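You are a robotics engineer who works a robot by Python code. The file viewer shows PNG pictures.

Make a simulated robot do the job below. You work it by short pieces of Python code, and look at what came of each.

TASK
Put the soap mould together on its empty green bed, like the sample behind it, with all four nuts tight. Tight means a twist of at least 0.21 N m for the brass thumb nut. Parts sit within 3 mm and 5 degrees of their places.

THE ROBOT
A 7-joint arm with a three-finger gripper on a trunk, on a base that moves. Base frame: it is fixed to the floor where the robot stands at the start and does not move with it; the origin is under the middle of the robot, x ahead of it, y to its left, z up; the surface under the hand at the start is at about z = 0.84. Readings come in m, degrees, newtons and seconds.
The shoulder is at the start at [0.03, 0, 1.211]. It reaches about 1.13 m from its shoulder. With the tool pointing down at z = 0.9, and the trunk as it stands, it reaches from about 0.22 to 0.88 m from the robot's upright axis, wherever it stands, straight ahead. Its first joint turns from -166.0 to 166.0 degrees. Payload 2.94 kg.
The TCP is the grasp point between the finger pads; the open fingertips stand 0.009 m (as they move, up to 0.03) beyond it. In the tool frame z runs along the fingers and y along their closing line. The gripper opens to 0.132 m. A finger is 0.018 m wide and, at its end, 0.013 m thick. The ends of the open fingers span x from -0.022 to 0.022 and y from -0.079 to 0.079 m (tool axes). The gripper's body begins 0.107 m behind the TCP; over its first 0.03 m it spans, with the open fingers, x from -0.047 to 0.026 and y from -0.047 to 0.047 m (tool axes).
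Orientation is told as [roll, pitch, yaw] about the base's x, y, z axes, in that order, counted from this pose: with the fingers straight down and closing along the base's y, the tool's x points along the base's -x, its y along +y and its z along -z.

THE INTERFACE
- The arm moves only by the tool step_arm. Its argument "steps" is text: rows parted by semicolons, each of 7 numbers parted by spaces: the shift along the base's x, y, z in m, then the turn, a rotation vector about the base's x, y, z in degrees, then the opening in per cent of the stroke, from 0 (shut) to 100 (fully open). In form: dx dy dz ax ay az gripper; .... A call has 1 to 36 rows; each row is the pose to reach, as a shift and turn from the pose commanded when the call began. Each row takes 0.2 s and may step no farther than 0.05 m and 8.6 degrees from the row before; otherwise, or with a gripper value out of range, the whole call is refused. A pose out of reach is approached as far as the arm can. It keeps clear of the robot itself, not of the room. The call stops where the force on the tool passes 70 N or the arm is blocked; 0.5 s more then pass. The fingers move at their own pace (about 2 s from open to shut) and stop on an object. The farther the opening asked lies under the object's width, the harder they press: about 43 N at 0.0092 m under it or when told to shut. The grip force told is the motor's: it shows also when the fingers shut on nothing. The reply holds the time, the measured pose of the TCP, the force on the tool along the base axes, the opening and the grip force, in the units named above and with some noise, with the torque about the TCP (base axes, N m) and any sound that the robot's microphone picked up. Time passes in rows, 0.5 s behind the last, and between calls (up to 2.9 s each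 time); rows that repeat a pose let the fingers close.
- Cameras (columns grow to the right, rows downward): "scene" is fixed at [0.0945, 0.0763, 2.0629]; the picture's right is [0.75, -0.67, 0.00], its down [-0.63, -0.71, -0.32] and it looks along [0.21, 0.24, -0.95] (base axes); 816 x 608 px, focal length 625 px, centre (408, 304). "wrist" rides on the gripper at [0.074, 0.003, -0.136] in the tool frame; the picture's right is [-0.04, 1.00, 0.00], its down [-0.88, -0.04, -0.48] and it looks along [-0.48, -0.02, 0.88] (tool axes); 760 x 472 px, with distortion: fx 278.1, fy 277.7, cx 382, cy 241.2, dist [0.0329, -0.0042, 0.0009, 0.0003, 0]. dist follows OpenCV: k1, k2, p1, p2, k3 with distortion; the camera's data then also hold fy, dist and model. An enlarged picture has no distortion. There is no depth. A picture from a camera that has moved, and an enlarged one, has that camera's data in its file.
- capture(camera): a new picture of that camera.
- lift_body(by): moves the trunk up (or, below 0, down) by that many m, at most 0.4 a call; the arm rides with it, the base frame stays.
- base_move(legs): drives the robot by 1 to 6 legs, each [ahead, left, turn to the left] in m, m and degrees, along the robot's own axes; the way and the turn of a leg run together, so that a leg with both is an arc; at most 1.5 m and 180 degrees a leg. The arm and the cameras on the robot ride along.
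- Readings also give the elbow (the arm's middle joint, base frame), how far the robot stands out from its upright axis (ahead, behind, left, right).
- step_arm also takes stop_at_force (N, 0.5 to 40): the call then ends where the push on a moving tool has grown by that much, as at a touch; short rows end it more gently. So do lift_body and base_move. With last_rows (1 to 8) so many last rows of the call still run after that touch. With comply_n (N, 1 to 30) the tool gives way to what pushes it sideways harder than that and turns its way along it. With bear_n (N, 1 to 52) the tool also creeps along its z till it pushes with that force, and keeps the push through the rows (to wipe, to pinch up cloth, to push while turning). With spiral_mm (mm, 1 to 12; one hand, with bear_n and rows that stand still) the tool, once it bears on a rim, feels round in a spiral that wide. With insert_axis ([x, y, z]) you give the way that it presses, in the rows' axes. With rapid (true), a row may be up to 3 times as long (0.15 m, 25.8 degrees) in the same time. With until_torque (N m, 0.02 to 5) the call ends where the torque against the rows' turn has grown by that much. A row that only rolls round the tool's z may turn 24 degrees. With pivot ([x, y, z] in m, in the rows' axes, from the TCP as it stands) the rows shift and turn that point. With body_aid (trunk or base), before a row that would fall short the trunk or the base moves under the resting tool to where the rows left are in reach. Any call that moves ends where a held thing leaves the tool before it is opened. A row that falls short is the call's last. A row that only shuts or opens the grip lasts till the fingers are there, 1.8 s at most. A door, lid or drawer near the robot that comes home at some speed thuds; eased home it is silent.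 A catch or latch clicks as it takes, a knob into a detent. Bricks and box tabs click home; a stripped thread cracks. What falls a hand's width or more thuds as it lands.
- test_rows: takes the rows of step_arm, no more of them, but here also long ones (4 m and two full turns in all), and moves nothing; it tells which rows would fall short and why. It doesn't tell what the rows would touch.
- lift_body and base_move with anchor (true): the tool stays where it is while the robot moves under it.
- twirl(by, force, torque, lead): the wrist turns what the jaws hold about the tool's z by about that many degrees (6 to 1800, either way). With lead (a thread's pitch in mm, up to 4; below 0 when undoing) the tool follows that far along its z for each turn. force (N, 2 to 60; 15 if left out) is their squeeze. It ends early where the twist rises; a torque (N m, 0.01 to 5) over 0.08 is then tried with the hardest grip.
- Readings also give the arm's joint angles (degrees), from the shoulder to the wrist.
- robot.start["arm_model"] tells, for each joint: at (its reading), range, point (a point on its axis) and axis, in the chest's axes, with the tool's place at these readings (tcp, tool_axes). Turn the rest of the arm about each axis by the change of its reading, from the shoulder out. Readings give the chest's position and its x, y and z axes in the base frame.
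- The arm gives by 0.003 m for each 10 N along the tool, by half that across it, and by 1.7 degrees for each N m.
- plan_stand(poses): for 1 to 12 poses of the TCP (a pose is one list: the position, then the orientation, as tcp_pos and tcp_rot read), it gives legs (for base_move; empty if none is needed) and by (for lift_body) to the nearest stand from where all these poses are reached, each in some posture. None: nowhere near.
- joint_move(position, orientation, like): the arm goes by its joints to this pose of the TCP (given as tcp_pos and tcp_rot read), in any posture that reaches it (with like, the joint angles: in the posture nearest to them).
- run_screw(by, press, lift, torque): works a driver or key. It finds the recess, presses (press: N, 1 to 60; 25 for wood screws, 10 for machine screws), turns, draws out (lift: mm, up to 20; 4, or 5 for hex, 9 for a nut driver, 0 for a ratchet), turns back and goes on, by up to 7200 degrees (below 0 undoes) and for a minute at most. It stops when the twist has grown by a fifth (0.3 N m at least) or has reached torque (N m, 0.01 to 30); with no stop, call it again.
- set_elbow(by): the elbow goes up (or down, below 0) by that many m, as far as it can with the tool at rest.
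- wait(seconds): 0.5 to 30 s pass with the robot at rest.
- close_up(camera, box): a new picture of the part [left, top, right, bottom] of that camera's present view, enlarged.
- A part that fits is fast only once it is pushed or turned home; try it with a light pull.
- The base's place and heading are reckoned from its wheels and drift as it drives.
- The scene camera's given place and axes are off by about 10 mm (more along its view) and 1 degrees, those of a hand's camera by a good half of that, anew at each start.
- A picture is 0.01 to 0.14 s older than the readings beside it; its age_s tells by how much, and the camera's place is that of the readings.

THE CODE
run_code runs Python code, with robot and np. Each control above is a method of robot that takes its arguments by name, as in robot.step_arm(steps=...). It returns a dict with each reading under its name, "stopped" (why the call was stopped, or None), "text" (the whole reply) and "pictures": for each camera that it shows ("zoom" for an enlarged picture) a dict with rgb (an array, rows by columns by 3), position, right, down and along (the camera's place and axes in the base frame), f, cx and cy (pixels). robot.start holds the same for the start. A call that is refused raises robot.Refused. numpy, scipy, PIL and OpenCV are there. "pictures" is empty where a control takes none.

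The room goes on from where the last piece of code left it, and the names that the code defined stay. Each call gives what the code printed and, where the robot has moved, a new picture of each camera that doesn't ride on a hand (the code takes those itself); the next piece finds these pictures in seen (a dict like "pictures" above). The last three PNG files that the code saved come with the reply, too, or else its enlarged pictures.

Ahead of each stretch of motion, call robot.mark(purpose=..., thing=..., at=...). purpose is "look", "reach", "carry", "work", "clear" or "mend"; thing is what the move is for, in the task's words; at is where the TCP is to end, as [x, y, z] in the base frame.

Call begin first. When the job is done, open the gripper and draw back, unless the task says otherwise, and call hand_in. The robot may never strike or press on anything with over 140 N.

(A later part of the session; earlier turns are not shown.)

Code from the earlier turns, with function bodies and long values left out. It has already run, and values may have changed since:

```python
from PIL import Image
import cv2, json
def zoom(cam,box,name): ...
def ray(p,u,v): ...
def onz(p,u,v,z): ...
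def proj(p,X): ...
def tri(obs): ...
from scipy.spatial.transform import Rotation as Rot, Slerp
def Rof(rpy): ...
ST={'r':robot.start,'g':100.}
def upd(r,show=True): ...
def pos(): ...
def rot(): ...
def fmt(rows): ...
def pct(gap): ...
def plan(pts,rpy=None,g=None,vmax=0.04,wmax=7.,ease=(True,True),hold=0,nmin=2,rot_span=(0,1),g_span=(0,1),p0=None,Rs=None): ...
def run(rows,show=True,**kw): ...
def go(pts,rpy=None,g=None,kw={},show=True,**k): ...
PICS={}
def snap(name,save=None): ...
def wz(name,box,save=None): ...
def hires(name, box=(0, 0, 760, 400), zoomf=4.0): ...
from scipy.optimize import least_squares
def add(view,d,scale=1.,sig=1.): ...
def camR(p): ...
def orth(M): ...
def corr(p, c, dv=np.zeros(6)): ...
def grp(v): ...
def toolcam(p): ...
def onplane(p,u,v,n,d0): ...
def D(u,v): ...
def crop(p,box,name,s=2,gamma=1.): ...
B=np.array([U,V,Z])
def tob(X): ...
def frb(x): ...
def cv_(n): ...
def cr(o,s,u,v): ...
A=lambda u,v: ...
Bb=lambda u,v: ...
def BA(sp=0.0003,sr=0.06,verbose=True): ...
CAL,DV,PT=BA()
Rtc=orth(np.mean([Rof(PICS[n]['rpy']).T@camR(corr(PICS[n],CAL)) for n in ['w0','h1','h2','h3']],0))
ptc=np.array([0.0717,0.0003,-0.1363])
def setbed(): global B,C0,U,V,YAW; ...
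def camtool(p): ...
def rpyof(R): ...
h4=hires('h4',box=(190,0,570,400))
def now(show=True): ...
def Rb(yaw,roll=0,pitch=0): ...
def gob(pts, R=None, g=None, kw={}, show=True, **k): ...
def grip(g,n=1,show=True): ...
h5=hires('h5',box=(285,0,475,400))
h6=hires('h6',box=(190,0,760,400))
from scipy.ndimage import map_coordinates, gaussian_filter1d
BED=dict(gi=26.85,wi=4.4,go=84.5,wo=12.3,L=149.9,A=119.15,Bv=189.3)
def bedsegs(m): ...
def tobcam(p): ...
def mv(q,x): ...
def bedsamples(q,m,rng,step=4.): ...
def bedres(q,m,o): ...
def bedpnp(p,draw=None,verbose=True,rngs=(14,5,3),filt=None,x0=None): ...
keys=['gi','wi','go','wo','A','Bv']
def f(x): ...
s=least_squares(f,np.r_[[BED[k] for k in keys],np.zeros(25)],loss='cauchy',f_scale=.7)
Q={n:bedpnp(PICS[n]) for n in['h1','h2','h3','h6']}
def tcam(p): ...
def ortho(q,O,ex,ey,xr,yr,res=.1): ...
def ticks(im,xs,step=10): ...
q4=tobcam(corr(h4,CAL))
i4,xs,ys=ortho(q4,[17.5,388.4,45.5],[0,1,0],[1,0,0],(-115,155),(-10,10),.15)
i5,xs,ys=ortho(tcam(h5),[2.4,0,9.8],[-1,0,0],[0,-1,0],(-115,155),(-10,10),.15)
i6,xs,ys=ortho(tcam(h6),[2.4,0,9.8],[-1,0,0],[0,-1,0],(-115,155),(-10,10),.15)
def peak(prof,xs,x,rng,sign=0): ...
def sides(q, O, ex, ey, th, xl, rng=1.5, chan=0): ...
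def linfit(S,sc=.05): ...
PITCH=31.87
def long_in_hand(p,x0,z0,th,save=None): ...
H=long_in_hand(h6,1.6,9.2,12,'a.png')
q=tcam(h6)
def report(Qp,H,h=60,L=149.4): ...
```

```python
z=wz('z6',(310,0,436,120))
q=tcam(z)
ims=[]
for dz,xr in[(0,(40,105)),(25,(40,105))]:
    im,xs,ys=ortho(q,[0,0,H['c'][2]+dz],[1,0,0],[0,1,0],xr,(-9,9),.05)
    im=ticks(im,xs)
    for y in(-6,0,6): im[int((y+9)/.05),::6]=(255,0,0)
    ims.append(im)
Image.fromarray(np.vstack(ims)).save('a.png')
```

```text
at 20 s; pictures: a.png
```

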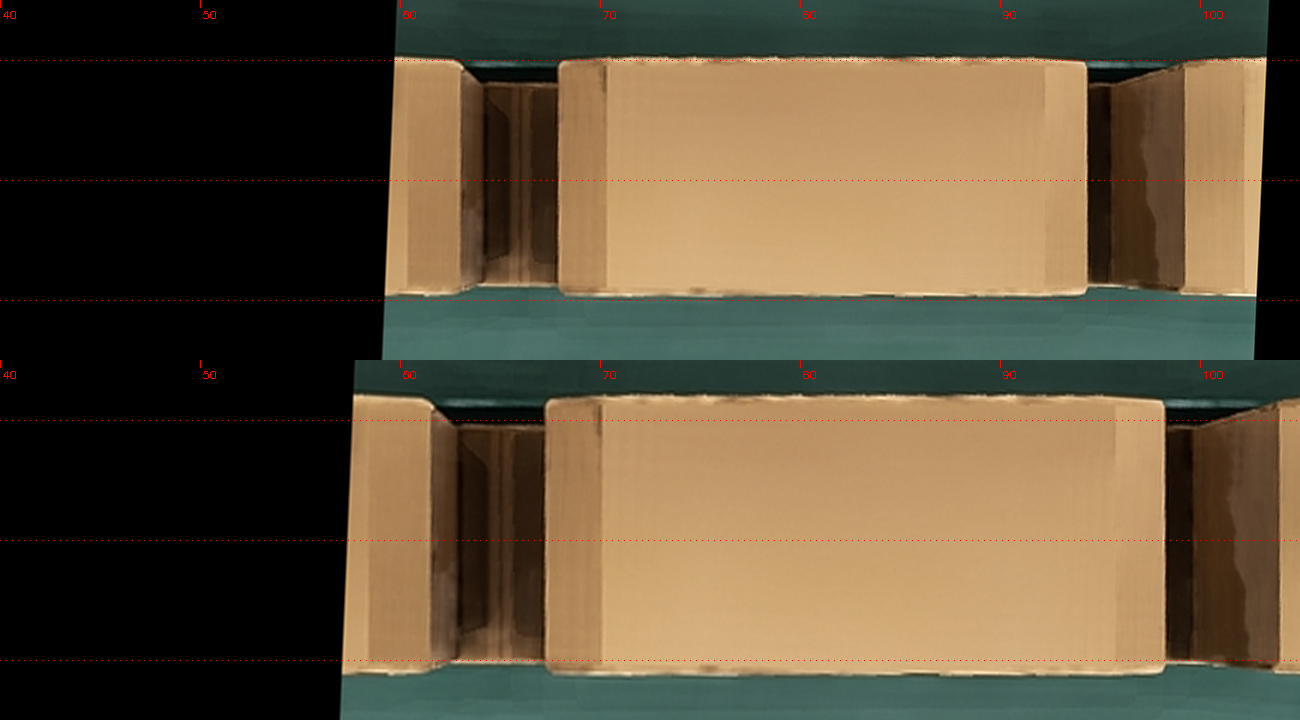

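```python
def long_roll(p,H,th):
    q=tcam(p); xs_=[]
    O=H['c']+[0,0,25]
    im,xs,ys=ortho(q,O,H['d'],[0,1,0],(-2*PITCH-1.6,-2*PITCH+1.6),(-th/2-3,th/2+3),.05)
    pr=(im[...,0].astype(float)-(im[...,1] if th>8 else 0)).mean(1)
    a=peak(pr,ys,-th/2,1.,1); b=peak(pr,ys,th/2,1.,-1)
    print('notch bottom',a,b)
    return (a[0]+b[0])/2/25
def frameof(H):
    ez=np.array([0,H.get('roll',0),1.]); ez/=np.linalg.norm(ez)
    ex=-H['d']; ex=ex-ez*(ex@ez); ex/=np.linalg.norm(ex)
    return np.array([ex,np.cross(ez,ex),ez]).T    # part axes in the tool frame (like the tool's own)
def part(Qp,H,h=60,L=149.4,show=True):
    F=Qp['Rt']@frameof(H); c=Qp['t']+Qp['Rt']@H['c']
    out=[c+F@[s*L,0,h] for s in(1,0,-1)]
    if show: print('   part bottom',*[np.round(o,2) for o in out],'rpy',np.round(rpyof(F),2))
    return out,F
def toolfor(H,bottom,yaw,h=60):
    F=Rof([0,0,yaw]); Rt=F@frameof(H).T
    return np.array(bottom,float)-F@[0,0,h]-Rt@H['c'],Rt
def goq(Qp,pts,Rt=None,g=None,kw={},show=True,**k):
    # from the pose measured against the bed (Qp) through points in the bed frame (mm)
    rows=plan([frb(np.array(x)/1e3) for x in pts],None if Rt is None else rpyof(B.T@Rt),g,p0=frb(Qp['t']/1e3),Rs=B.T@Qp['Rt'],**k)
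    assert len(rows)<=36,len(rows)
    return run(rows,show,**kw)
H['roll']=long_roll(h6,H,12); print(np.degrees(H['roll']))
part(Q['h6'],H)
t,Rt=toolfor(H,[BED['go'],0,3.0],90); print(t,rpyof(Rt))
p_before=pos(); goq(Q['h6'],[t],Rt,vmax=0.004,hold=2,nmin=3)
print('reading moved',np.round((pos()-p_before)@B.T*1e3,2),'asked',np.round(t-Q['h6']['t'],2))
h7=hires('h7',box=(250,0,680,400)); Q7=bedpnp(h7); part(Q7,H);
```

```text
notch bottom (np.float64(-5.603620896897835), np.float64(3.222659059476486)) (np.float64(6.357718683933938), np.float64(7.49415079403542))
0.864132410746477
   part bottom [  81.21 -147.04   12.85] [81.06  2.36 13.45] [ 80.9  151.76  14.05] rpy [ 1.06 -0.23 90.06]
[84.2899  1.6242 72.0876] [-0.8641  0.     90.0191]
t 21.5 p [0.4004, 0.4094, 0.9282] rot [-0.5, 0.2, 104.2] F [0.0, -0.7, -2.1] T [-0.01, 0.03, -0.04] gap 0.012 gf 43.0 stop None
    ['mean force: [0.56, 0.17, -1.35]', "joints allow a turn about the tool's z of: [220.0, -110.0]"]
reading moved [  3.59  -3.37 -11.9 ] asked [  2.3   -2.09 -10.45]
pnp n 462 inl 451 mad 0.09 corr [-0.45  0.98 -1.74  0.17  0.02 -0.06 -0.25] sd [0.08 0.22 0.07 0.02 0.02 0.01] 
   tool [85.45  0.52 70.59] [-0.68  0.01 90.06]
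   part bottom [  85.68 -150.52    1.53] [85.57 -1.12  1.5 ] [ 85.46 148.28   1.46] rpy [ 0.18  0.01 90.04]
at 22 s; pictures: scene, 152_zoom.png, 153_zoom.png, 154_zoom.png
```

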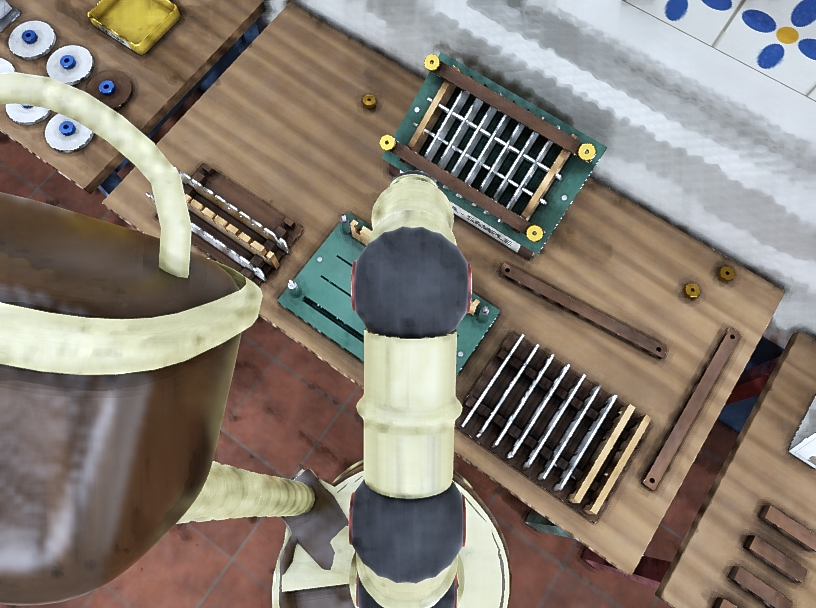

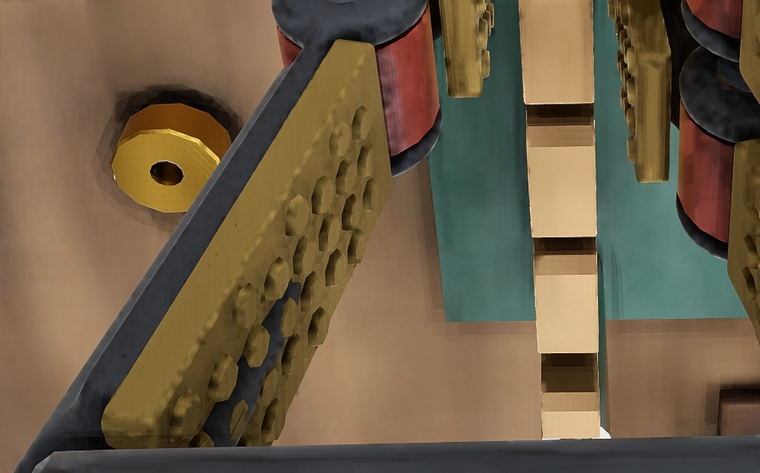

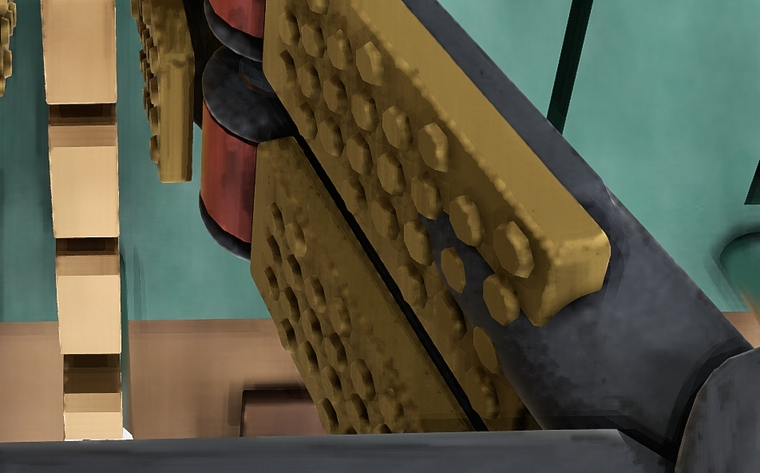

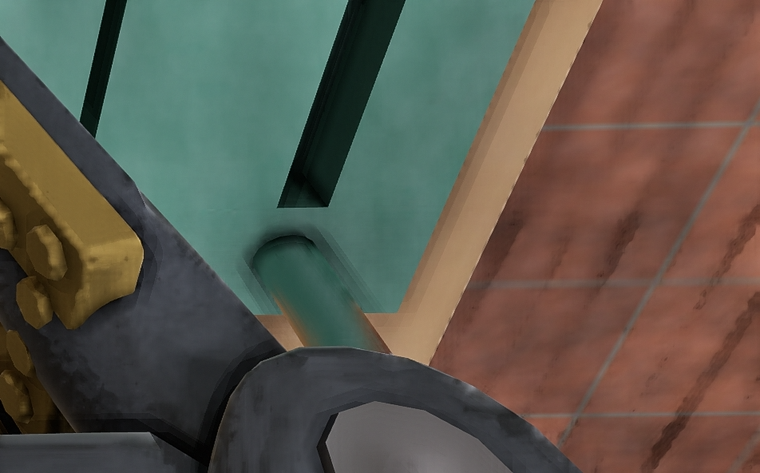

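```python
def thumb(p,s=.3,name='t.png'):
    im=p['rgb']; Image.fromarray(im).resize((int(im.shape[1]*s),int(im.shape[0]*s)),Image.LANCZOS).save(name)
def shift(d,rv=(0,0,0),n=1,hold=1,g=None,**kw):
    # shift in bed axes (mm), turn about bed axes (deg)
    d=np.array(d,float)@B/1e3; rv=np.array(rv,float)@B; g=ST['g'] if g is None else g
    rows=[list(d*(i+1)/n)+list(rv*(i+1)/n)+[g] for i in range(n)]; rows+=[rows[-1]]*hold
    p0,Ra=pos(),rot(); r=run(rows,**kw)
    print('   moved',np.round((pos()-p0)@B.T*1e3,2),np.round(B@Rot.from_matrix(rot()@Ra.T).as_rotvec(degrees=True),2))
    return r
shift([-0.93,1.12,0],hold=2)
h8=hires('h8',box=(250,0,680,400)); Q8=bedpnp(h8); part(Q8,H); thumb(h8,.2)
```

```text
t 22.2 p [0.3988, 0.4094, 0.9285] rot [-0.5, 0.2, 104.3] F [1.5, 0.3, -1.3] T [-0.03, -0.01, 0.02] gap 0.012 gf 43.2 stop None
    ['mean force: [-0.3, 0.24, -1.42]', "joints allow a turn about the tool's z of: [220.0, -110.0]"]
   moved [-1.55  0.39  0.3 ] [ 0.  -0.   0.1]
pnp n 423 inl 421 mad 0.07 corr [-0.76  0.28  0.25  0.08 -0.02  0.06 -0.27] sd [0.08 0.21 0.07 0.02 0.02 0.01] 
   tool [84.36  1.19 70.25] [-0.69  0.04 90.08]
   part bottom [  84.68 -149.88    1.27] [84.51 -0.48  1.16] [ 84.33 148.92   1.06] rpy [ 0.17  0.04 90.07]
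at 22 s; pictures: scene, t.png
```

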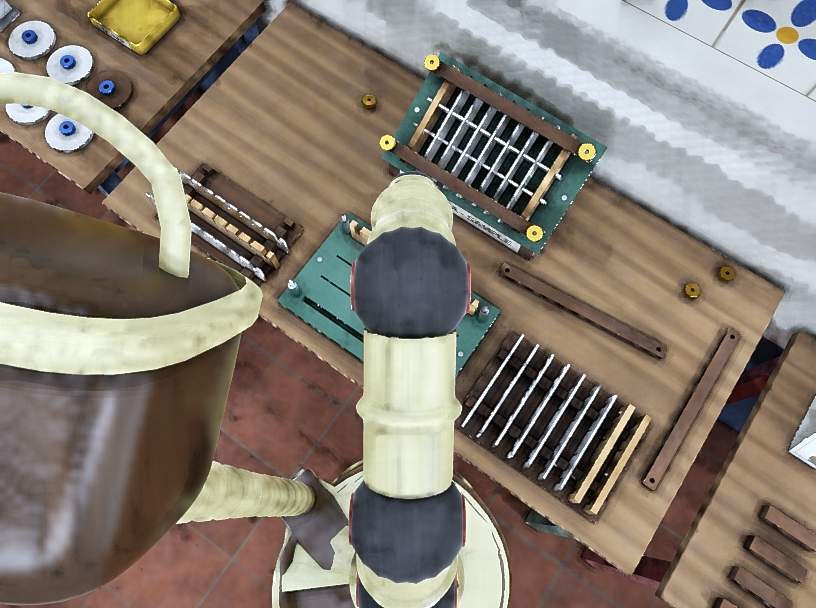

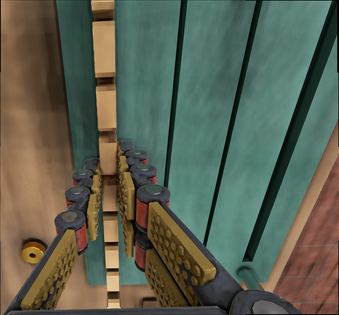

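```python
def lower(d0,rv,depths,force=6,g=None,**kw):
    g=ST['g'] if g is None else g
    rvb=list(np.array(rv,float)@B)
    rows=[list(np.array([d0[0],d0[1],-z])@B/1e3)+rvb+[g] for z in depths]
    p0=pos(); r=run(rows,stop_at_force=force,**kw); print('   moved',np.round((pos()-p0)@B.T*1e3,2)); return r
lower([0.1,0.45],[0,0,-0.06],[0.3,1.3,2.5,4,6,8.5,11,13,14.5,16,17.5,19],force=7)
h9=hires('h9',box=(250,0,680,400)); Q9=bedpnp(h9); part(Q9,H); thumb(h9,.3)
```

```text
t 24.8 p [0.3984, 0.4106, 0.9179] rot [-0.4, 0.2, 104.2] F [0.4, -1.8, -0.9] T [-0.14, 0.0, -0.12] gap 0.012 gf 42.7 stop stopped in row 11: the force on the tool changed by as much as was asked; the commanded pose now lies on the row's line, as far along as the tool got
    ["joints allow a turn about the tool's z of: [220.0, -110.0]", "stopped in row 11: the force on the tool changed by as much as was asked; the commanded pose now lies on the row's line, as far along as the tool got"]
   moved [ -0.1    1.26 -10.6 ]
pnp n 422 inl 407 mad 0.09 corr [-1.24  1.42 -0.48  0.06  0.11 -0.05 -0.27] sd [0.07 0.2  0.06 0.02 0.02 0.01] 
   tool [84.83  2.17 58.85] [-0.53  0.01 90.03]
   part bottom [  84.81 -148.87  -10.2 ] [ 84.77   0.53 -10.24] [ 84.73 149.93 -10.28] rpy [ 0.34  0.01 90.02]
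at 25 s; pictures: scene, t.png
```

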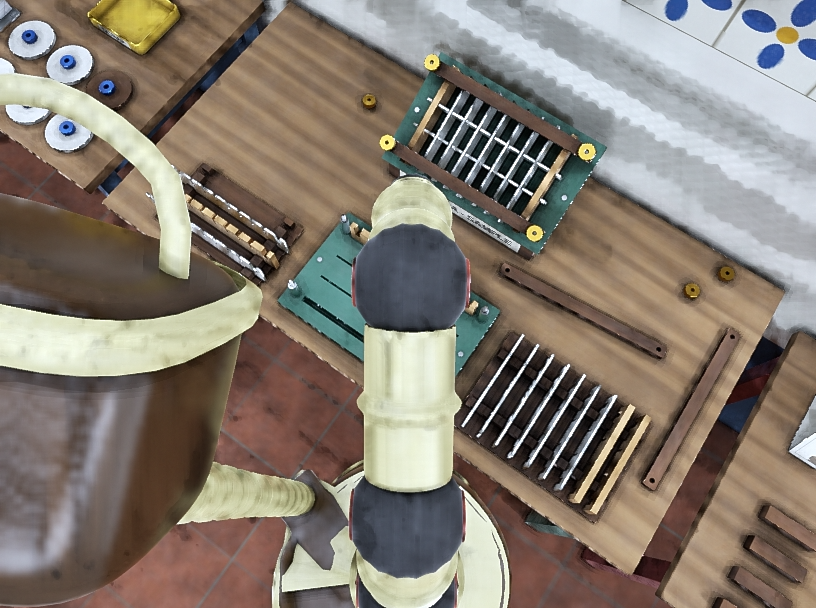

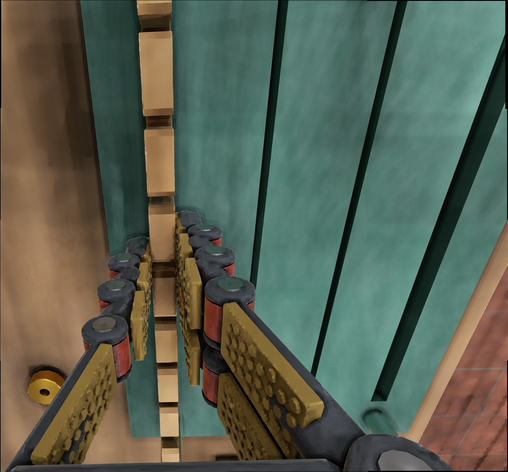

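```python
for a,b in[((1056,477),None),((2039,970),(1811,511))]:
    if b: print(tri([(Q['h2'],*D(*a)),(Q['h3'],*D(*b))]))
print(tri([(Q['h2'],*D(1038,490)),(tobcam(cv_('w0b')),603,278)]))
print(tri([(Q['h2'],*D(2081,1006)),(Q['h3'],*D(1854,528))]))
print(tri([(Q['h2'],*D(1633,1209)),(Q['h3'],*D(1119,578))]))
ims=[]
for q in(Q9,Q['h2']):
    im,xs,ys=ortho(q,[-BED['go'],BED['L'],0],[0,0,-1],[1,0,0],(-3,25),(-9,9),.05)
    im=np.clip((im/255.)**.5*400,0,255).astype(np.uint8); ims.append(ticks(im,xs,2))
Image.fromarray(np.hstack(ims)).save('a.png')
H2=long_in_hand(h9,1.6,9.2,12); print(long_roll(h9,H2,12)*57.3)
```

```text
(array([-84.6181, 167.1509,  50.1569]), [array([ 0.1, -0. ]), array([-0.1, -0. ])])
(array([  84.8557, -167.3538,   70.6109]), [array([-0.3,  0.3]), array([-0. , -0.3])])
(array([-84.9371, 167.2103,  70.7396]), [array([-0.5, -0. ]), array([0.7, 0.1])])
(array([ 84.4375, 167.5905,  70.3128]), [array([-0.3,  0.2]), array([ 0.6, -0. ])])
along res [-0.03  0.02 -0.02  0.05 -0.01 -0.01  0.03 -0.03]
in hand: x 1.62 y -0.12 ztop 9.10 yaw 0.051 deg, width 11.96 n 25 mad 0.007
notch bottom (np.float64(-5.7296580529065775), np.float64(3.8465994264321925)) (np.float64(6.2021684592356685), np.float64(5.1825897573052515))
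0.5414969256531383
at 25 s; pictures: a.png
```

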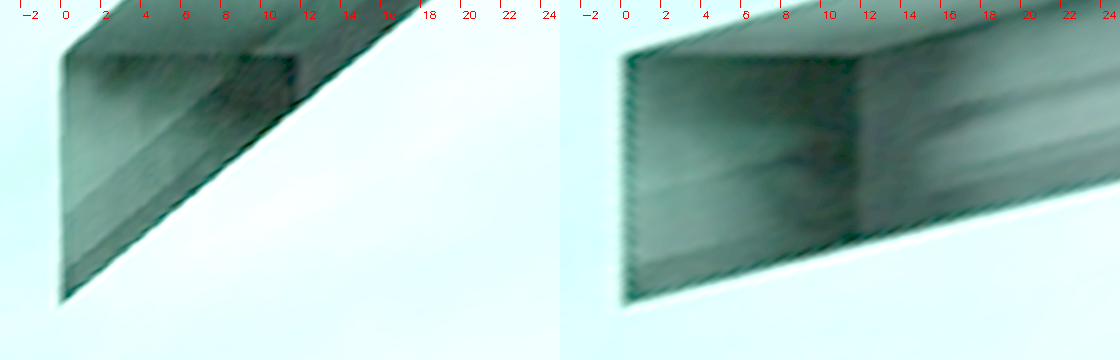

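```python
robot.mark(purpose='clear',thing='long wood strip in the far groove',at=list(frb([.0846,.002,.11])))
run([[0,0,0,0,0,0,pct(0.022)]])
h10=hires('h10',box=(250,0,680,400)); Q10=bedpnp(h10); H2=long_in_hand(h10,1.6,9.2,12); H2['roll']=long_roll(h10,H2,12); part(Q10,H2,h=0); thumb(h10,.2)
```

```text
t 25.8 p [0.3981, 0.4101, 0.918] rot [-0.4, 0.2, 104.2] F [0.3, -0.7, -0.7] T [0.02, -0.04, 0.0] gap 0.0223 gf 0.0 stop None
    ['mean force: [-0.06, -0.24, -0.01]', "joints allow a turn about the tool's z of: [220.0, -110.0]"]
pnp n 417 inl 402 mad 0.09 corr [-1.39  1.43 -0.48  0.06  0.08 -0.05 -0.25] sd [0.07 0.19 0.06 0.02 0.02 0.01] 
   tool [84.39  1.83 58.98] [-0.51  0.06 90.03]
along res [-0.06  0.02 -0.03  0.07  0.01  0.02  0.01 -0.04]
in hand: x 1.32 y -0.42 ztop 9.19 yaw 0.054 deg, width 11.94 n 25 mad 0.008
notch bottom (np.float64(-5.772461906297849), np.float64(3.702867428855031)) (np.float64(6.199815876081596), np.float64(4.874273130285652))
   part bottom [  84.82 -148.89   49.95] [84.89  0.51 49.8 ] [ 84.96 149.9   49.64] rpy [-0.02  0.06 89.97]
at 26 s; pictures: scene, t.png
```

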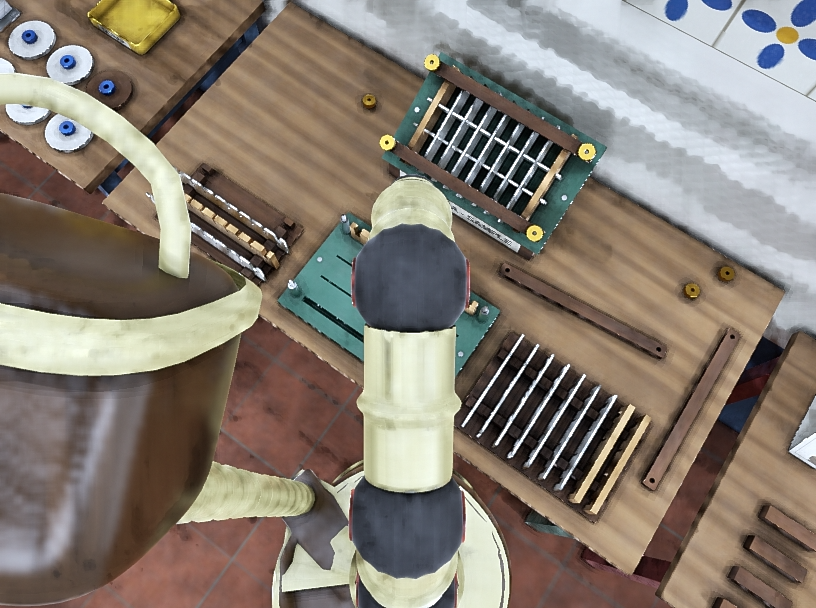

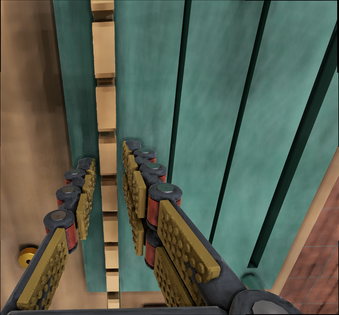

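```python
def rd():
    return dict(t=tob(pos())*1e3,Rt=B@rot())
robot.mark(purpose='reach',thing='long white strip in the left rack',at=list(frb([-.0207,.39,.055])))
goq(rd(),[[84.5,3,80],[83,10,112],[40,170,128],[-12,360,118],[-20.7,390,100]],Rof([0,0,90.1]),g=pct(0.018),g_span=(.3,.6),vmax=.04,hold=2)
h=hires('hA',box=(285,0,475,400)); print(rd()['t'])
q=tcam(h)
im,xs,ys=ortho(q,[0,0,55],[-1,0,0],[0,-1,0],(-110,155),(-10,10),.15); Image.fromarray(ticks(im,xs)).save('a.png')
HA=long_in_hand(h,0,55,4)
```

```text
t 29.1 p [0.2036, 0.7607, 0.9563] rot [-0.5, 0.0, 104.1] F [0.7, -0.3, 0.7] T [0.02, 0.01, -0.02] gap 0.018 gf 0.0 stop None
    ['mean force: [0.14, 0.66, 0.24]', "joints allow a turn about the tool's z of: [200.0, -140.0]"]
[-19.6794 389.8375  97.3932]
along res [ 0.01  0.02 -0.37  0.89  0.01 -0.8   0.01]
Traceback (most recent call last):
  File "code30", line 9, in <module>
    HA=long_in_hand(h,0,55,4)
  File "code23", line 36, in long_in_hand
    S=sides(q,[x0,0,z0],[-1,0,0],[0,-1,0],th,xl); y0,sl,mad=linfit(S)
                                                            ~~~~~~^^^
  File "code23", line 20, in linfit
    s=least_squares(lambda c:c[0]+c[1]*S[:,0]/100-S[:,1],[np.median(S[:,1]),0],loss='cauchy',f_scale=sc); return s.x[0],s.x[1]/100,np.median(np.abs(s.fun))
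                                                                    ~^^^^^
IndexError: too many indices for array: array is 1-dimensional, but 2 were indexed
at 29 s; pictures: scene, a.png
```

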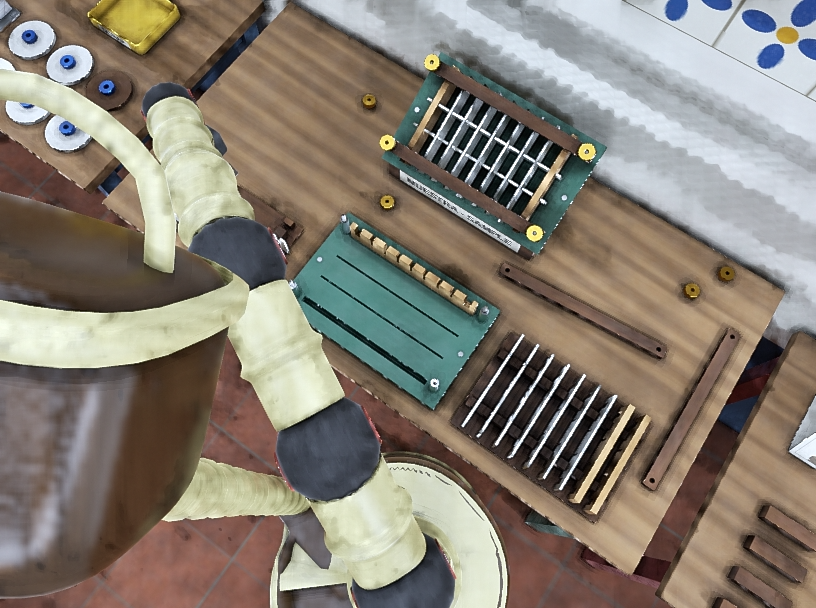

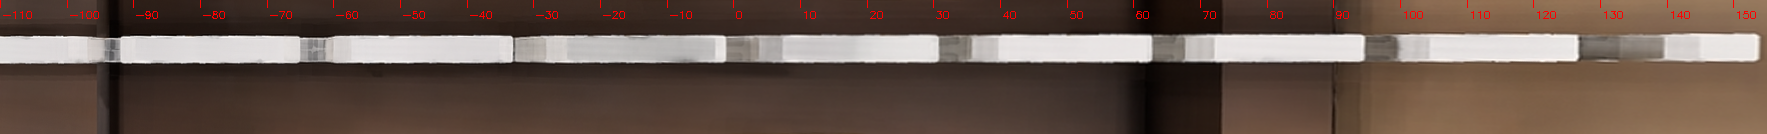

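```python
def lat_coarse(q,z0,th,xr=(-95,-35),yr=7):
    im,xs,ys=ortho(q,[0,0,z0],[-1,0,0],[0,-1,0],xr,(-yr-th/2-2,yr+th/2+2),.1)
    d=gaussian_filter1d(np.median(im[...,0].astype(float),axis=1),2,order=1); n=int(round(th/.1))
    sc=np.minimum(d[:-n],-d[n:]); k=np.argmax(sc); return -(ys[k]+th/2)
def long_in_hand(p,x0,z0,th,save=None,verbose=True):
    q=tcam(p); y0=lat_coarse(q,z0,th); cz=q['position'][2]; cx_=q['position'][0]
    def pred(x0,z0,zp):
        # ortho x (tool -x) on plane zp of the strong edges, and their signs
        def P(s,dz): return -cx_+((s-x0)+cx_)*(zp-cz)/(z0+dz-cz)
        E=[(P(-3*PITCH+2.35,2.6),1),(P(-2*PITCH-2.35,2.6),-1),(P(-2*PITCH+2.35,2.6),1)]
        for c in[-PITCH,0,PITCH,2*PITCH,3*PITCH,4*PITCH]: E.append((max(P(c-2.35,2.6),P(c-4.95,0)),-1))
        return np.array(E)
    zp=z0
    im,xs,ys=ortho(q,[0,y0,zp],[-1,0,0],[0,-1,0],(-110,152),(-th/2+1,th/2-1),.05)
    pr=im.astype(float).mean((0,2)); d=gaussian_filter1d(np.log(pr+20),5,order=1)
    best=max(((np.minimum(np.interp(E[:,0],xs,d)*E[:,1],.02).sum(),a,b) for a in x0+np.arange(-6,6,.15) for b in z0+np.arange(-5,5,.2) for E in[pred(a,b,zp)]))
    _,x0,z0=best; E=pred(x0,z0,zp); M=[peak(pr,xs,e,.6,s) for e,s in E]; ok=[m is not None for m in M]; M=np.array([m[0] for m in M if m])
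    s=least_squares(lambda c:pred(c[0],c[1],zp)[ok,0]-M,[x0,z0],loss='cauchy',f_scale=.1); x0,z0=s.x
    xl=[k*PITCH+PITCH/2+o for k in(-3,-2,1,2,3) for o in(-7,-3.5,0,3.5,7)]
    S=sides(q,[x0,y0,z0],[-1,0,0],[0,-1,0],th,xl); dy,sl,mad=linfit(S); y0-=dy
    if verbose: print('in hand: x %.2f y %.2f ztop %.2f yaw %.3f deg, width %.2f n %d mad %.3f'%(x0,y0,z0,np.degrees(sl),np.median(S[:,2]),len(S),mad),np.round(s.fun,2))
    if save:
        im,xs,ys=ortho(q,[x0,y0,z0],[-1,-sl,0],[0,-1,0],(-105,155),(-10,10),.15); Image.fromarray(ticks(im,xs)).save(save)
    return dict(c=np.array([x0,y0,z0]),d=np.array([-1,-sl,0.]))
long_in_hand(h6,1,10,12); long_in_hand(h10,1,10,12)
HA=long_in_hand(PICS['hA'],0,53,4,'a.png'); HA['roll']=long_roll(PICS['hA'],HA,4); part(rd(),HA,h=0);
```

```text
in hand: x 1.73 y -0.21 ztop 9.04 yaw 0.019 deg, width 11.93 n 25 mad 0.012 [-0.24  0.02 -0.25  0.02  0.05  0.01  0.01  0.01 -0.05]
in hand: x 1.48 y -0.42 ztop 9.07 yaw 0.054 deg, width 11.93 n 25 mad 0.007 [-0.32 -0.01 -0.28  0.02  0.06  0.03  0.06 -0.01 -0.11]
in hand: x -1.07 y 2.70 ztop 52.03 yaw -0.070 deg, width 4.03 n 25 mad 0.010 [-0.21  0.04 -0.25  0.05  0.    0.04 -0.04  0.04 -0.04]
notch bottom (np.float64(-1.8029876646840288), np.float64(24.128101344219694)) (np.float64(2.2595825385732793), np.float64(32.209119862928276))
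   part bottom [-21.7  241.5   45.34] [-21.93 390.9   45.34] [-22.16 540.3   45.34] rpy [ 0.02 -0.   90.09]
at 29 s; pictures: a.png
```

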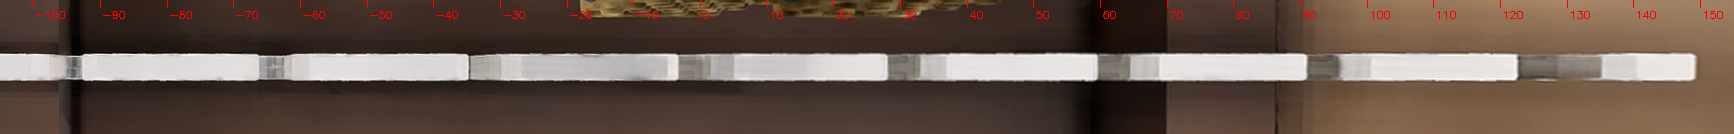

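```python
NW=2.48
def long_in_hand(p,x0,z0,th,save=None,verbose=True,roll=True):
    q=tcam(p); y0=lat_coarse(q,z0,th); cz=q['position'][2]; cx_=q['position'][0]
    def pred(x0,z0,zp):
        def P(s,dz): return -cx_+((s-x0)+cx_)*(zp-cz)/(z0+dz-cz)
        E=[(P(-3*PITCH+NW,2.5),1),(P(-2*PITCH-NW,2.5),-1),(P(-2*PITCH+NW,2.5),1)]
        for c in[-PITCH,0,PITCH,2*PITCH,3*PITCH,4*PITCH]: E.append((max(P(c-NW,2.5),P(c-4.95,0)),-1))
        return np.array(E)
    zp=z0
    im,xs,ys=ortho(q,[0,y0,zp],[-1,0,0],[0,-1,0],(-110,152),(-th/2+1,th/2-1),.05)
    pr=im.astype(float).mean((0,2)); d=gaussian_filter1d(np.log(pr+20),5,order=1)
    best=max(((np.minimum(np.interp(E[:,0],xs,d)*E[:,1],.02).sum(),a,b) for a in x0+np.arange(-6,6,.15) for b in z0+np.arange(-5,5,.2) for E in[pred(a,b,zp)]))
    _,x0,z0=best; E=pred(x0,z0,zp); M=[peak(pr,xs,e,.6,s) for e,s in E]; ok=[m is not None for m in M]; M=np.array([m[0] for m in M if m])
    s=least_squares(lambda c:pred(c[0],c[1],zp)[ok,0]-M,[x0,z0],loss='cauchy',f_scale=.1); x0,z0=s.x
    xl=[k*PITCH+PITCH/2+o for k in(-3,-2,1,2,3) for o in(-7,-3.5,0,3.5,7)]
    S=sides(q,[x0,y0,z0],[-1,0,0],[0,-1,0],th,xl); dy,sl,mad=linfit(S); y0-=dy
    if verbose: print('in hand: x %.2f y %.2f ztop %.2f yaw %.3f deg, width %.2f n %d mad %.3f'%(x0,y0,z0,np.degrees(sl),np.median(S[:,2]),len(S),mad),np.round(s.fun,2))
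    if save:
        im,xs,ys=ortho(q,[x0,y0,z0],[-1,-sl,0],[0,-1,0],(-105,155),(-10,10),.15); Image.fromarray(ticks(im,xs)).save(save)
    H=dict(c=np.array([x0,y0,z0]),d=np.array([-1,-sl,0.]))
    if roll:
        try: H['roll']=long_roll(p,H,th)
        except Exception as e: print('no roll',e)
    return H
def long_roll(p,H,th):
    q=tcam(p); O=H['c']+[0,0,25]
    im,xs,ys=ortho(q,O,H['d'],[0,1,0],(-2*PITCH-1.6,-2*PITCH+1.6),(-th/2-3,th/2+3),.05)
    pr=(im[...,0].astype(float)-(im[...,1] if th>8 else 0)).mean(1)
    a=peak(pr,ys,-th/2,1.2,1); b=peak(pr,ys,th/2,1.2,-1)
    print('   notch bottom %.2f %.2f (%.0f %.0f) roll %.2f'%(a[0],b[0],a[1],b[1],np.degrees((a[0]+b[0])/50)))
    return (a[0]+b[0])/2/25
goq(rd(),[[-21.9,390.7,85],[-21.9,390.7,54.8]],Rof([0,0,90.09]),vmax=.014,hold=1)
h=hires('hA',box=(285,0,475,400)); HA=long_in_hand(h,0,9.5,4,'a.png'); print(rd()['t'])
if abs(HA['c'][1])<1.3:
    run([[0,0,0,0,0,0,0]])
    h=hires('hA2',box=(285,0,475,400)); H=long_in_hand(h,0,9.5,4,'b.png')
```

```text
t 30.6 p [0.2021, 0.7609, 0.9147] rot [0.1, -0.2, 104.2] F [-0.6, -0.4, 0.9] T [0.0, 0.0, 0.04] gap 0.018 gf 0.2 stop None
    ["joints allow a turn about the tool's z of: [200.0, -140.0]"]
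in hand: x -0.50 y 0.20 ztop 11.97 yaw -0.069 deg, width 4.03 n 25 mad 0.006 [ 0.17  0.06  0.   -0.07 -0.09 -0.11 -0.    0.01  0.09]
   notch bottom -2.00 2.06 (29 32) roll 0.08
[-21.0857 390.3964  55.7932]
t 31.8 p [0.2021, 0.7609, 0.9145] rot [0.1, -0.1, 104.2] F [-0.6, 0.2, 1.0] T [0.02, 0.01, -0.03] gap 0.0038 gf 40.8 stop None
    ['mean force: [-0.05, -0.24, -0.32]', "joints allow a turn about the tool's z of: [200.0, -140.0]"]
in hand: x -0.55 y 0.01 ztop 11.51 yaw -0.066 deg, width 4.02 n 25 mad 0.003 [ 0.1   0.03 -0.02 -0.02 -0.07 -0.08  0.03 -0.02  0.12]
   notch bottom -1.90 2.16 (28 31) roll 0.30
at 32 s; pictures: scene, a.png, b.png
```

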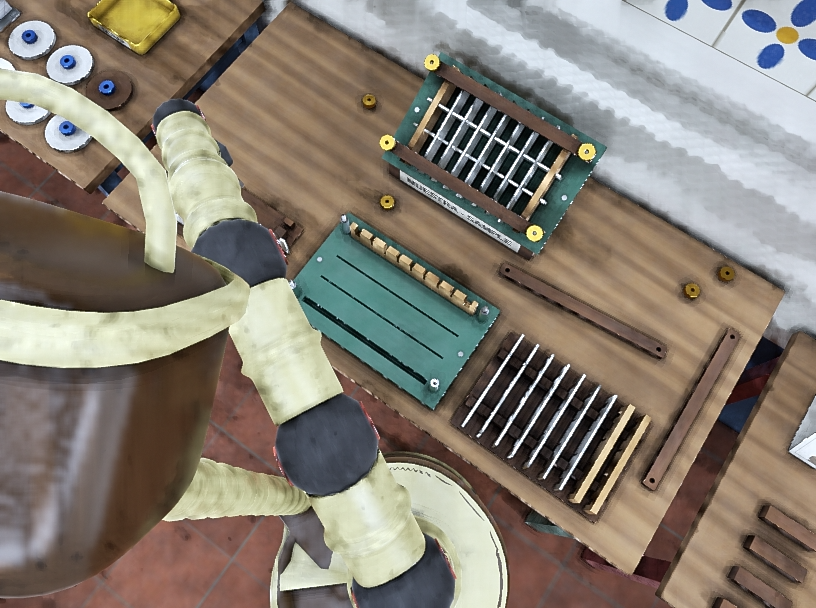

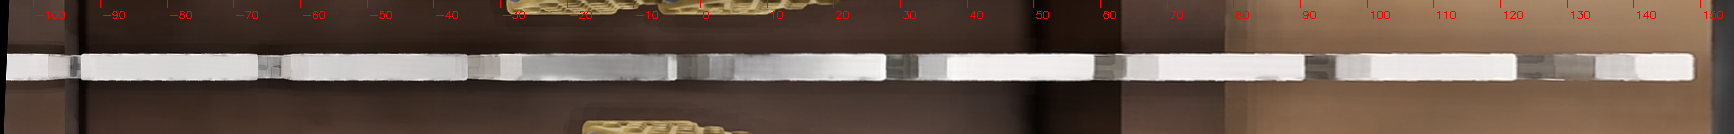

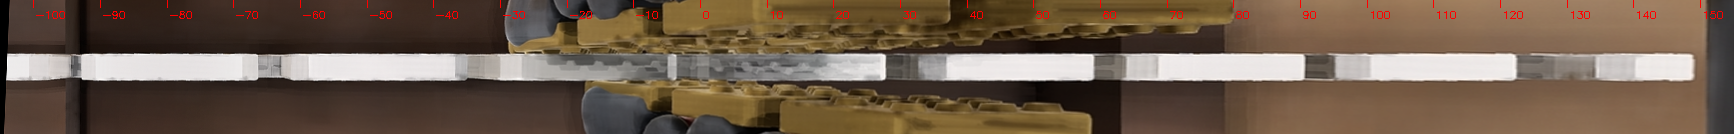

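```python
HL=61.8
def look(name,box=(110,0,680,400),draw=None):
    h=hires(name,box=box); Qp=bedpnp(h,draw=draw); return h,Qp
robot.mark(purpose='carry',thing='long white strip to the second groove of the bed',at=list(frb([.0269,0,.061])))
t,Rt=toolfor(H,[BED['gi'],0,5.5],90,HL); p=rd()['t']
goq(rd(),[p+[0,0,20],p+[0,-6,44],[0,250,108],[t[0]-2,40,104],[t[0],t[1]+3,t[2]+10],t],Rt,vmax=.04,hold=2)
h,Qp=look('hB',draw='a.png'); H=long_in_hand(h,-.5,11.5,4); part(Qp,H,HL);
```

```text
t 35.3 p [0.3409, 0.3947, 0.9386] rot [0.1, -0.1, 104.2] F [0.1, -0.2, -0.5] T [-0.01, 0.01, 0.02] gap 0.0038 gf 40.1 stop None
    ['mean force: [0.26, -0.18, -0.61]', "joints allow a turn about the tool's z of: [220.0, -120.0]"]
pnp n 387 inl 377 mad 0.13 corr [ 0.24  0.41 -0.48 -0.   -0.04  0.   -0.4 ] sd [0.12 0.2  0.05 0.02 0.03 0.01] 
   tool [25.34  0.19 79.53] [ 0.   -0.16 89.94]
in hand: x -0.53 y 0.04 ztop 11.48 yaw -0.055 deg, width 4.01 n 25 mad 0.004 [ 0.07 -0.   -0.03  0.23 -0.04 -0.09 -0.02  0.    0.12]
   notch bottom -1.96 2.09 (28 21) roll 0.16
   part bottom [  25.11 -148.47    5.83] [25.13  0.93  6.25] [ 25.15 150.33   6.67] rpy [ 0.16 -0.16 89.99]
at 35 s; pictures: scene, a.png
```

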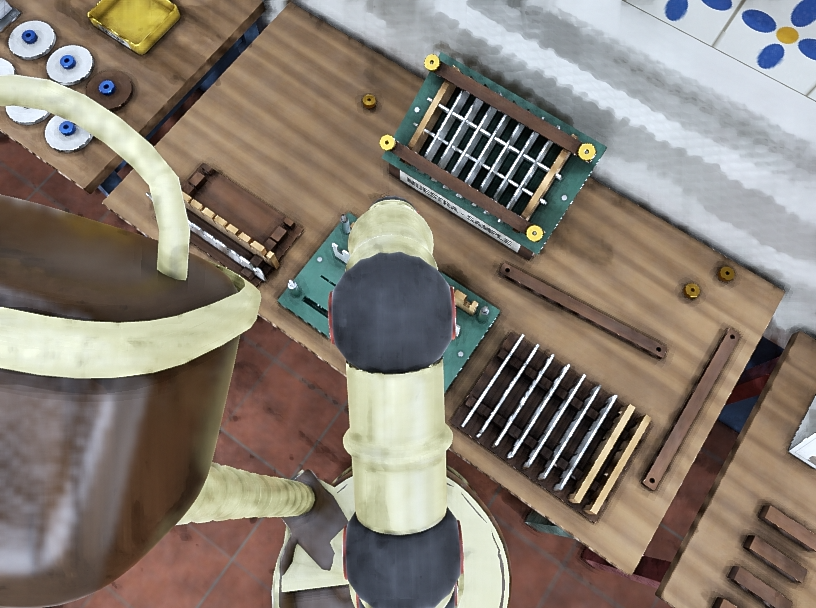

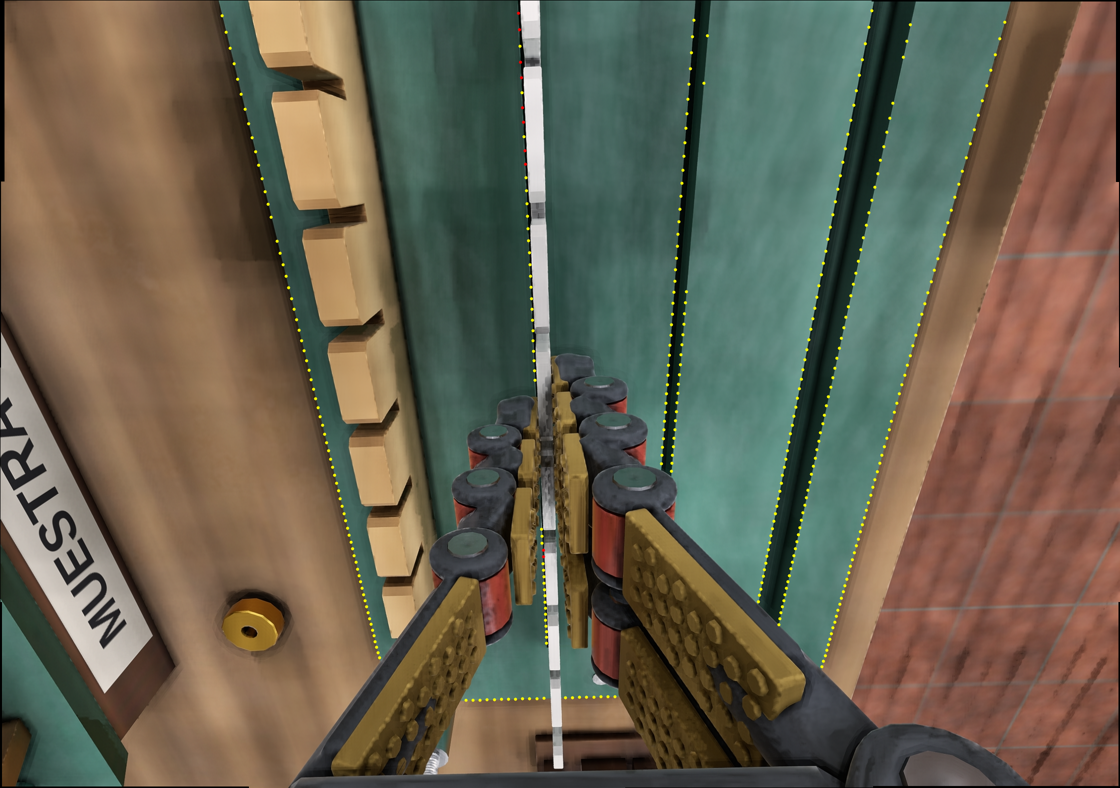

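```python
shift([1.3,-0.55,-3.4],[0.1,-0.1,0],n=2,hold=2)
h,Qp=look('hC'); part(Qp,H,HL); thumb(h,.15)
```

```text
t 36.2 p [0.3442, 0.3933, 0.9348] rot [-0.3, -0.3, 104.1] F [0.0, 0.5, -0.8] T [0.02, 0.0, -0.02] gap 0.0038 gf 41.2 stop None
    ['mean force: [0.17, -0.08, -0.48]', "joints allow a turn about the tool's z of: [220.0, -120.0]"]
   moved [ 2.86 -2.16 -3.8 ] [ 0.2 -0.4 -0.1]
pnp n 373 inl 372 mad 0.06 corr [-0.96  1.82 -0.8   0.07 -0.01 -0.03 -0.3 ] sd [0.1  0.19 0.05 0.02 0.02 0.01] 
   tool [27.08 -1.53 76.  ] [-0.36 -0.37 89.95]
   part bottom [  27.35 -149.93    1.77] [27.34 -0.54  2.72] [ 27.33 148.86   3.67] rpy [-0.21 -0.36 90.  ]
at 36 s; pictures: scene, t.png
```

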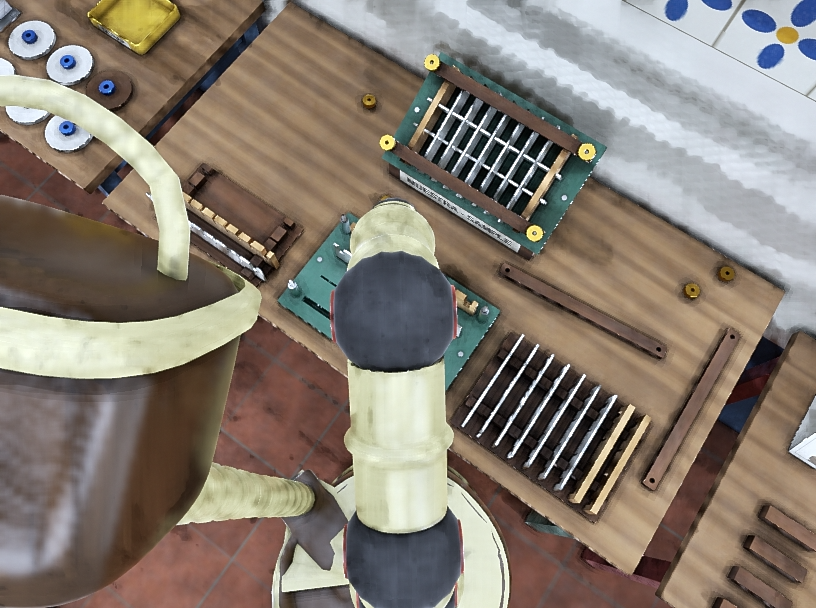

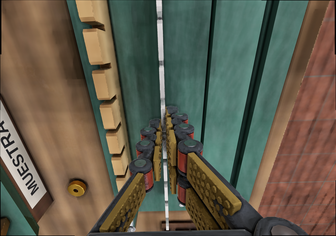

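```python
def delta(Qp,H,xy,yaw,h,zb=None):
    out,F=part(Qp,H,h,show=False)
    t,Rt=toolfor(H,[xy[0],xy[1],out[1][2] if zb is None else zb],yaw,h)
    return t-Qp['t'],Rot.from_matrix(Rt@Qp['Rt'].T).as_rotvec(degrees=True),out[1][2]
d,rv,zb=delta(Qp,H,[BED['gi'],-0.05],90,HL); print(d,rv,zb)
lower(d,rv,[0.3,1.2,2.2,3.2,4.5,6.5,9,11.5,13.5,15,16.5,18,19.5],force=6)
h,Qp=look('hD'); H2=long_in_hand(h,-.5,11.5,4); part(Qp,H2,HL); thumb(h,.15)
```

```text
[-0.2009  0.952   0.0053] [-0.3649  0.2082 -0.0031] 2.719114940588902
t 39.4 p [0.3435, 0.3954, 0.9188] rot [0.3, -0.2, 104.0] F [-0.2, -1.6, -0.4] T [-0.02, 0.08, -0.03] gap 0.0038 gf 40.2 stop stopped in row 13: the force on the tool changed by as much as was asked; the commanded pose now lies on the row's line, as far along as the tool got
    ["joints allow a turn about the tool's z of: [220.0, -120.0]", "stopped in row 13: the force on the tool changed by as much as was asked; the commanded pose now lies on the row's line, as far along as the tool got"]
   moved [ -0.17   2.21 -16.  ]
pnp n 359 inl 353 mad 0.06 corr [-0.45  0.81 -0.12  0.05 -0.03 -0.   -0.3 ] sd [0.09 0.19 0.04 0.02 0.02 0.01] 
   tool [27.68  0.04 61.03] [ 0.21 -0.13 89.93]
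in hand: x -0.50 y 0.02 ztop 11.45 yaw -0.071 deg, width 4.00 n 25 mad 0.005 [ 0.04 -0.02  0.52  0.29 -0.07 -0.1  -0.01 -0.01  0.12]
   notch bottom -1.91 2.13 (27 28) roll 0.26
   part bottom [  27.12 -148.69  -12.55] [ 27.13   0.71 -12.21] [ 27.13 150.11 -11.88] rpy [ 0.46 -0.13 90.  ]
at 39 s; pictures: scene, t.png
```

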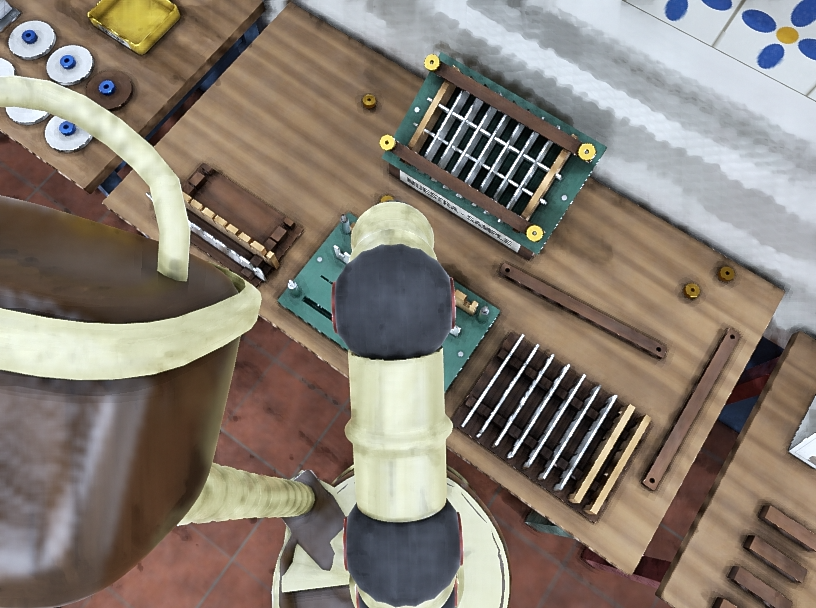

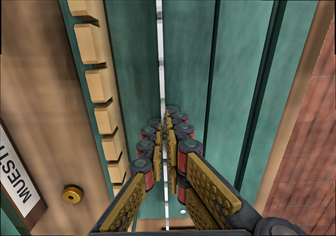

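```python
def release_and_fetch_long(u,th,label,gap):
    robot.mark(purpose='clear',thing='long strip in its groove',at=list(pos()+[0,0,.05]))
    run([[0,0,0,0,0,0,pct(ST['r']['finger_gap']+.011)]])
    p=rd()['t']
    robot.mark(purpose='reach',thing=label,at=list(frb([u/1e3,.39,.055])))
    goq(rd(),[p+[0,0,22],p+[0,8,54],[(p[0]+u)/2,170,130],[u,360,118],[u,390.5,100]],Rof([0,0,90.05]),g=pct(gap),g_span=(.25,.6),vmax=.04,hold=2)
    h=hires('hA',box=(285,0,475,400)); HA=long_in_hand(h,0,rd()['t'][2]-45.2,th,'a.png'); o,F=part(rd(),HA,h=0)
    c=o[1]; yaw=rpyof(F)[2]
    assert abs(c[0]-u)<4 and abs(c[1]-390)<4 and abs(c[2]-45.5)<3
    goq(rd(),[[c[0],c[1]-.3,85],[c[0],c[1]-.3,c[2]+9]],Rof([0,0,yaw]),vmax=.014,hold=1)
    h=hires('hA',box=(285,0,475,400)); HA=long_in_hand(h,0,10,th,'a.png')
    assert abs(HA['c'][1])<1.5
    run([[0,0,0,0,0,0,0]])
    h=hires('hA2',box=(285,0,475,400)); return long_in_hand(h,HA['c'][0],HA['c'][2],th,'a.png')
H=release_and_fetch_long(-59.2,12,'long wood strip in the left rack',.026)
```

```text
t 40.4 p [0.3446, 0.3947, 0.919] rot [-0.1, 0.3, 104.1] F [0.5, 0.0, -0.7] T [0.02, -0.01, -0.01] gap 0.0147 gf 0.1 stop None
    ['mean force: [-0.32, -0.76, 0.11]', "joints allow a turn about the tool's z of: [220.0, -120.0]"]
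t 43.8 p [0.164, 0.7526, 0.9605] rot [-0.1, -0.1, 104.0] F [-0.4, -1.0, -0.1] T [0.02, 0.02, 0.03] gap 0.0255 gf 0.1 stop None
    ['mean force: [-0.16, 0.43, 0.11]', "joints allow a turn about the tool's z of: [190.0, -140.0]"]
in hand: x 0.04 y 0.17 ztop 56.36 yaw -0.166 deg, width 11.97 n 25 mad 0.009 [ 0.06  0.04 -0.07 -0.01 -0.03 -0.01 -0.03 -0.01  0.09]
   notch bottom -5.94 5.98 (3 2) roll 0.05
   part bottom [-59.91 242.27  44.97] [-60.13 391.67  45.23] [-60.36 541.07  45.49] rpy [-0.05 -0.1  90.09]
t 45.4 p [0.1657, 0.751, 0.9122] rot [-0.1, -0.1, 104.0] F [0.1, 0.0, -0.1] T [-0.02, 0.0, 0.01] gap 0.0255 gf 0.1 stop None
    ["joints allow a turn about the tool's z of: [190.0, -140.0]"]
in hand: x 0.00 y 0.76 ztop 8.83 yaw -0.179 deg, width 11.97 n 25 mad 0.011 [ 0.11  0.05 -0.02 -0.03 -0.05 -0.07 -0.    0.    0.09]
   notch bottom -5.94 6.01 (3 3) roll 0.08
t 47.2 p [0.1653, 0.7508, 0.9123] rot [0.0, -0.1, 104.0] F [0.5, -0.2, 0.6] T [-0.25, -0.11, 0.04] gap 0.0121 gf 42.9 stop None
    ['mean force: [0.04, 0.15, -0.09]', "joints allow a turn about the tool's z of: [190.0, -140.0]"]
in hand: x -0.02 y -0.13 ztop 8.76 yaw -0.145 deg, width 11.96 n 25 mad 0.009 [ 0.06  0.03 -0.01 -0.03 -0.03 -0.06  0.   -0.    0.06]
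   notch bottom -5.74 6.19 (3 3) roll 0.51
at 47 s; pictures: scene, a.png
```

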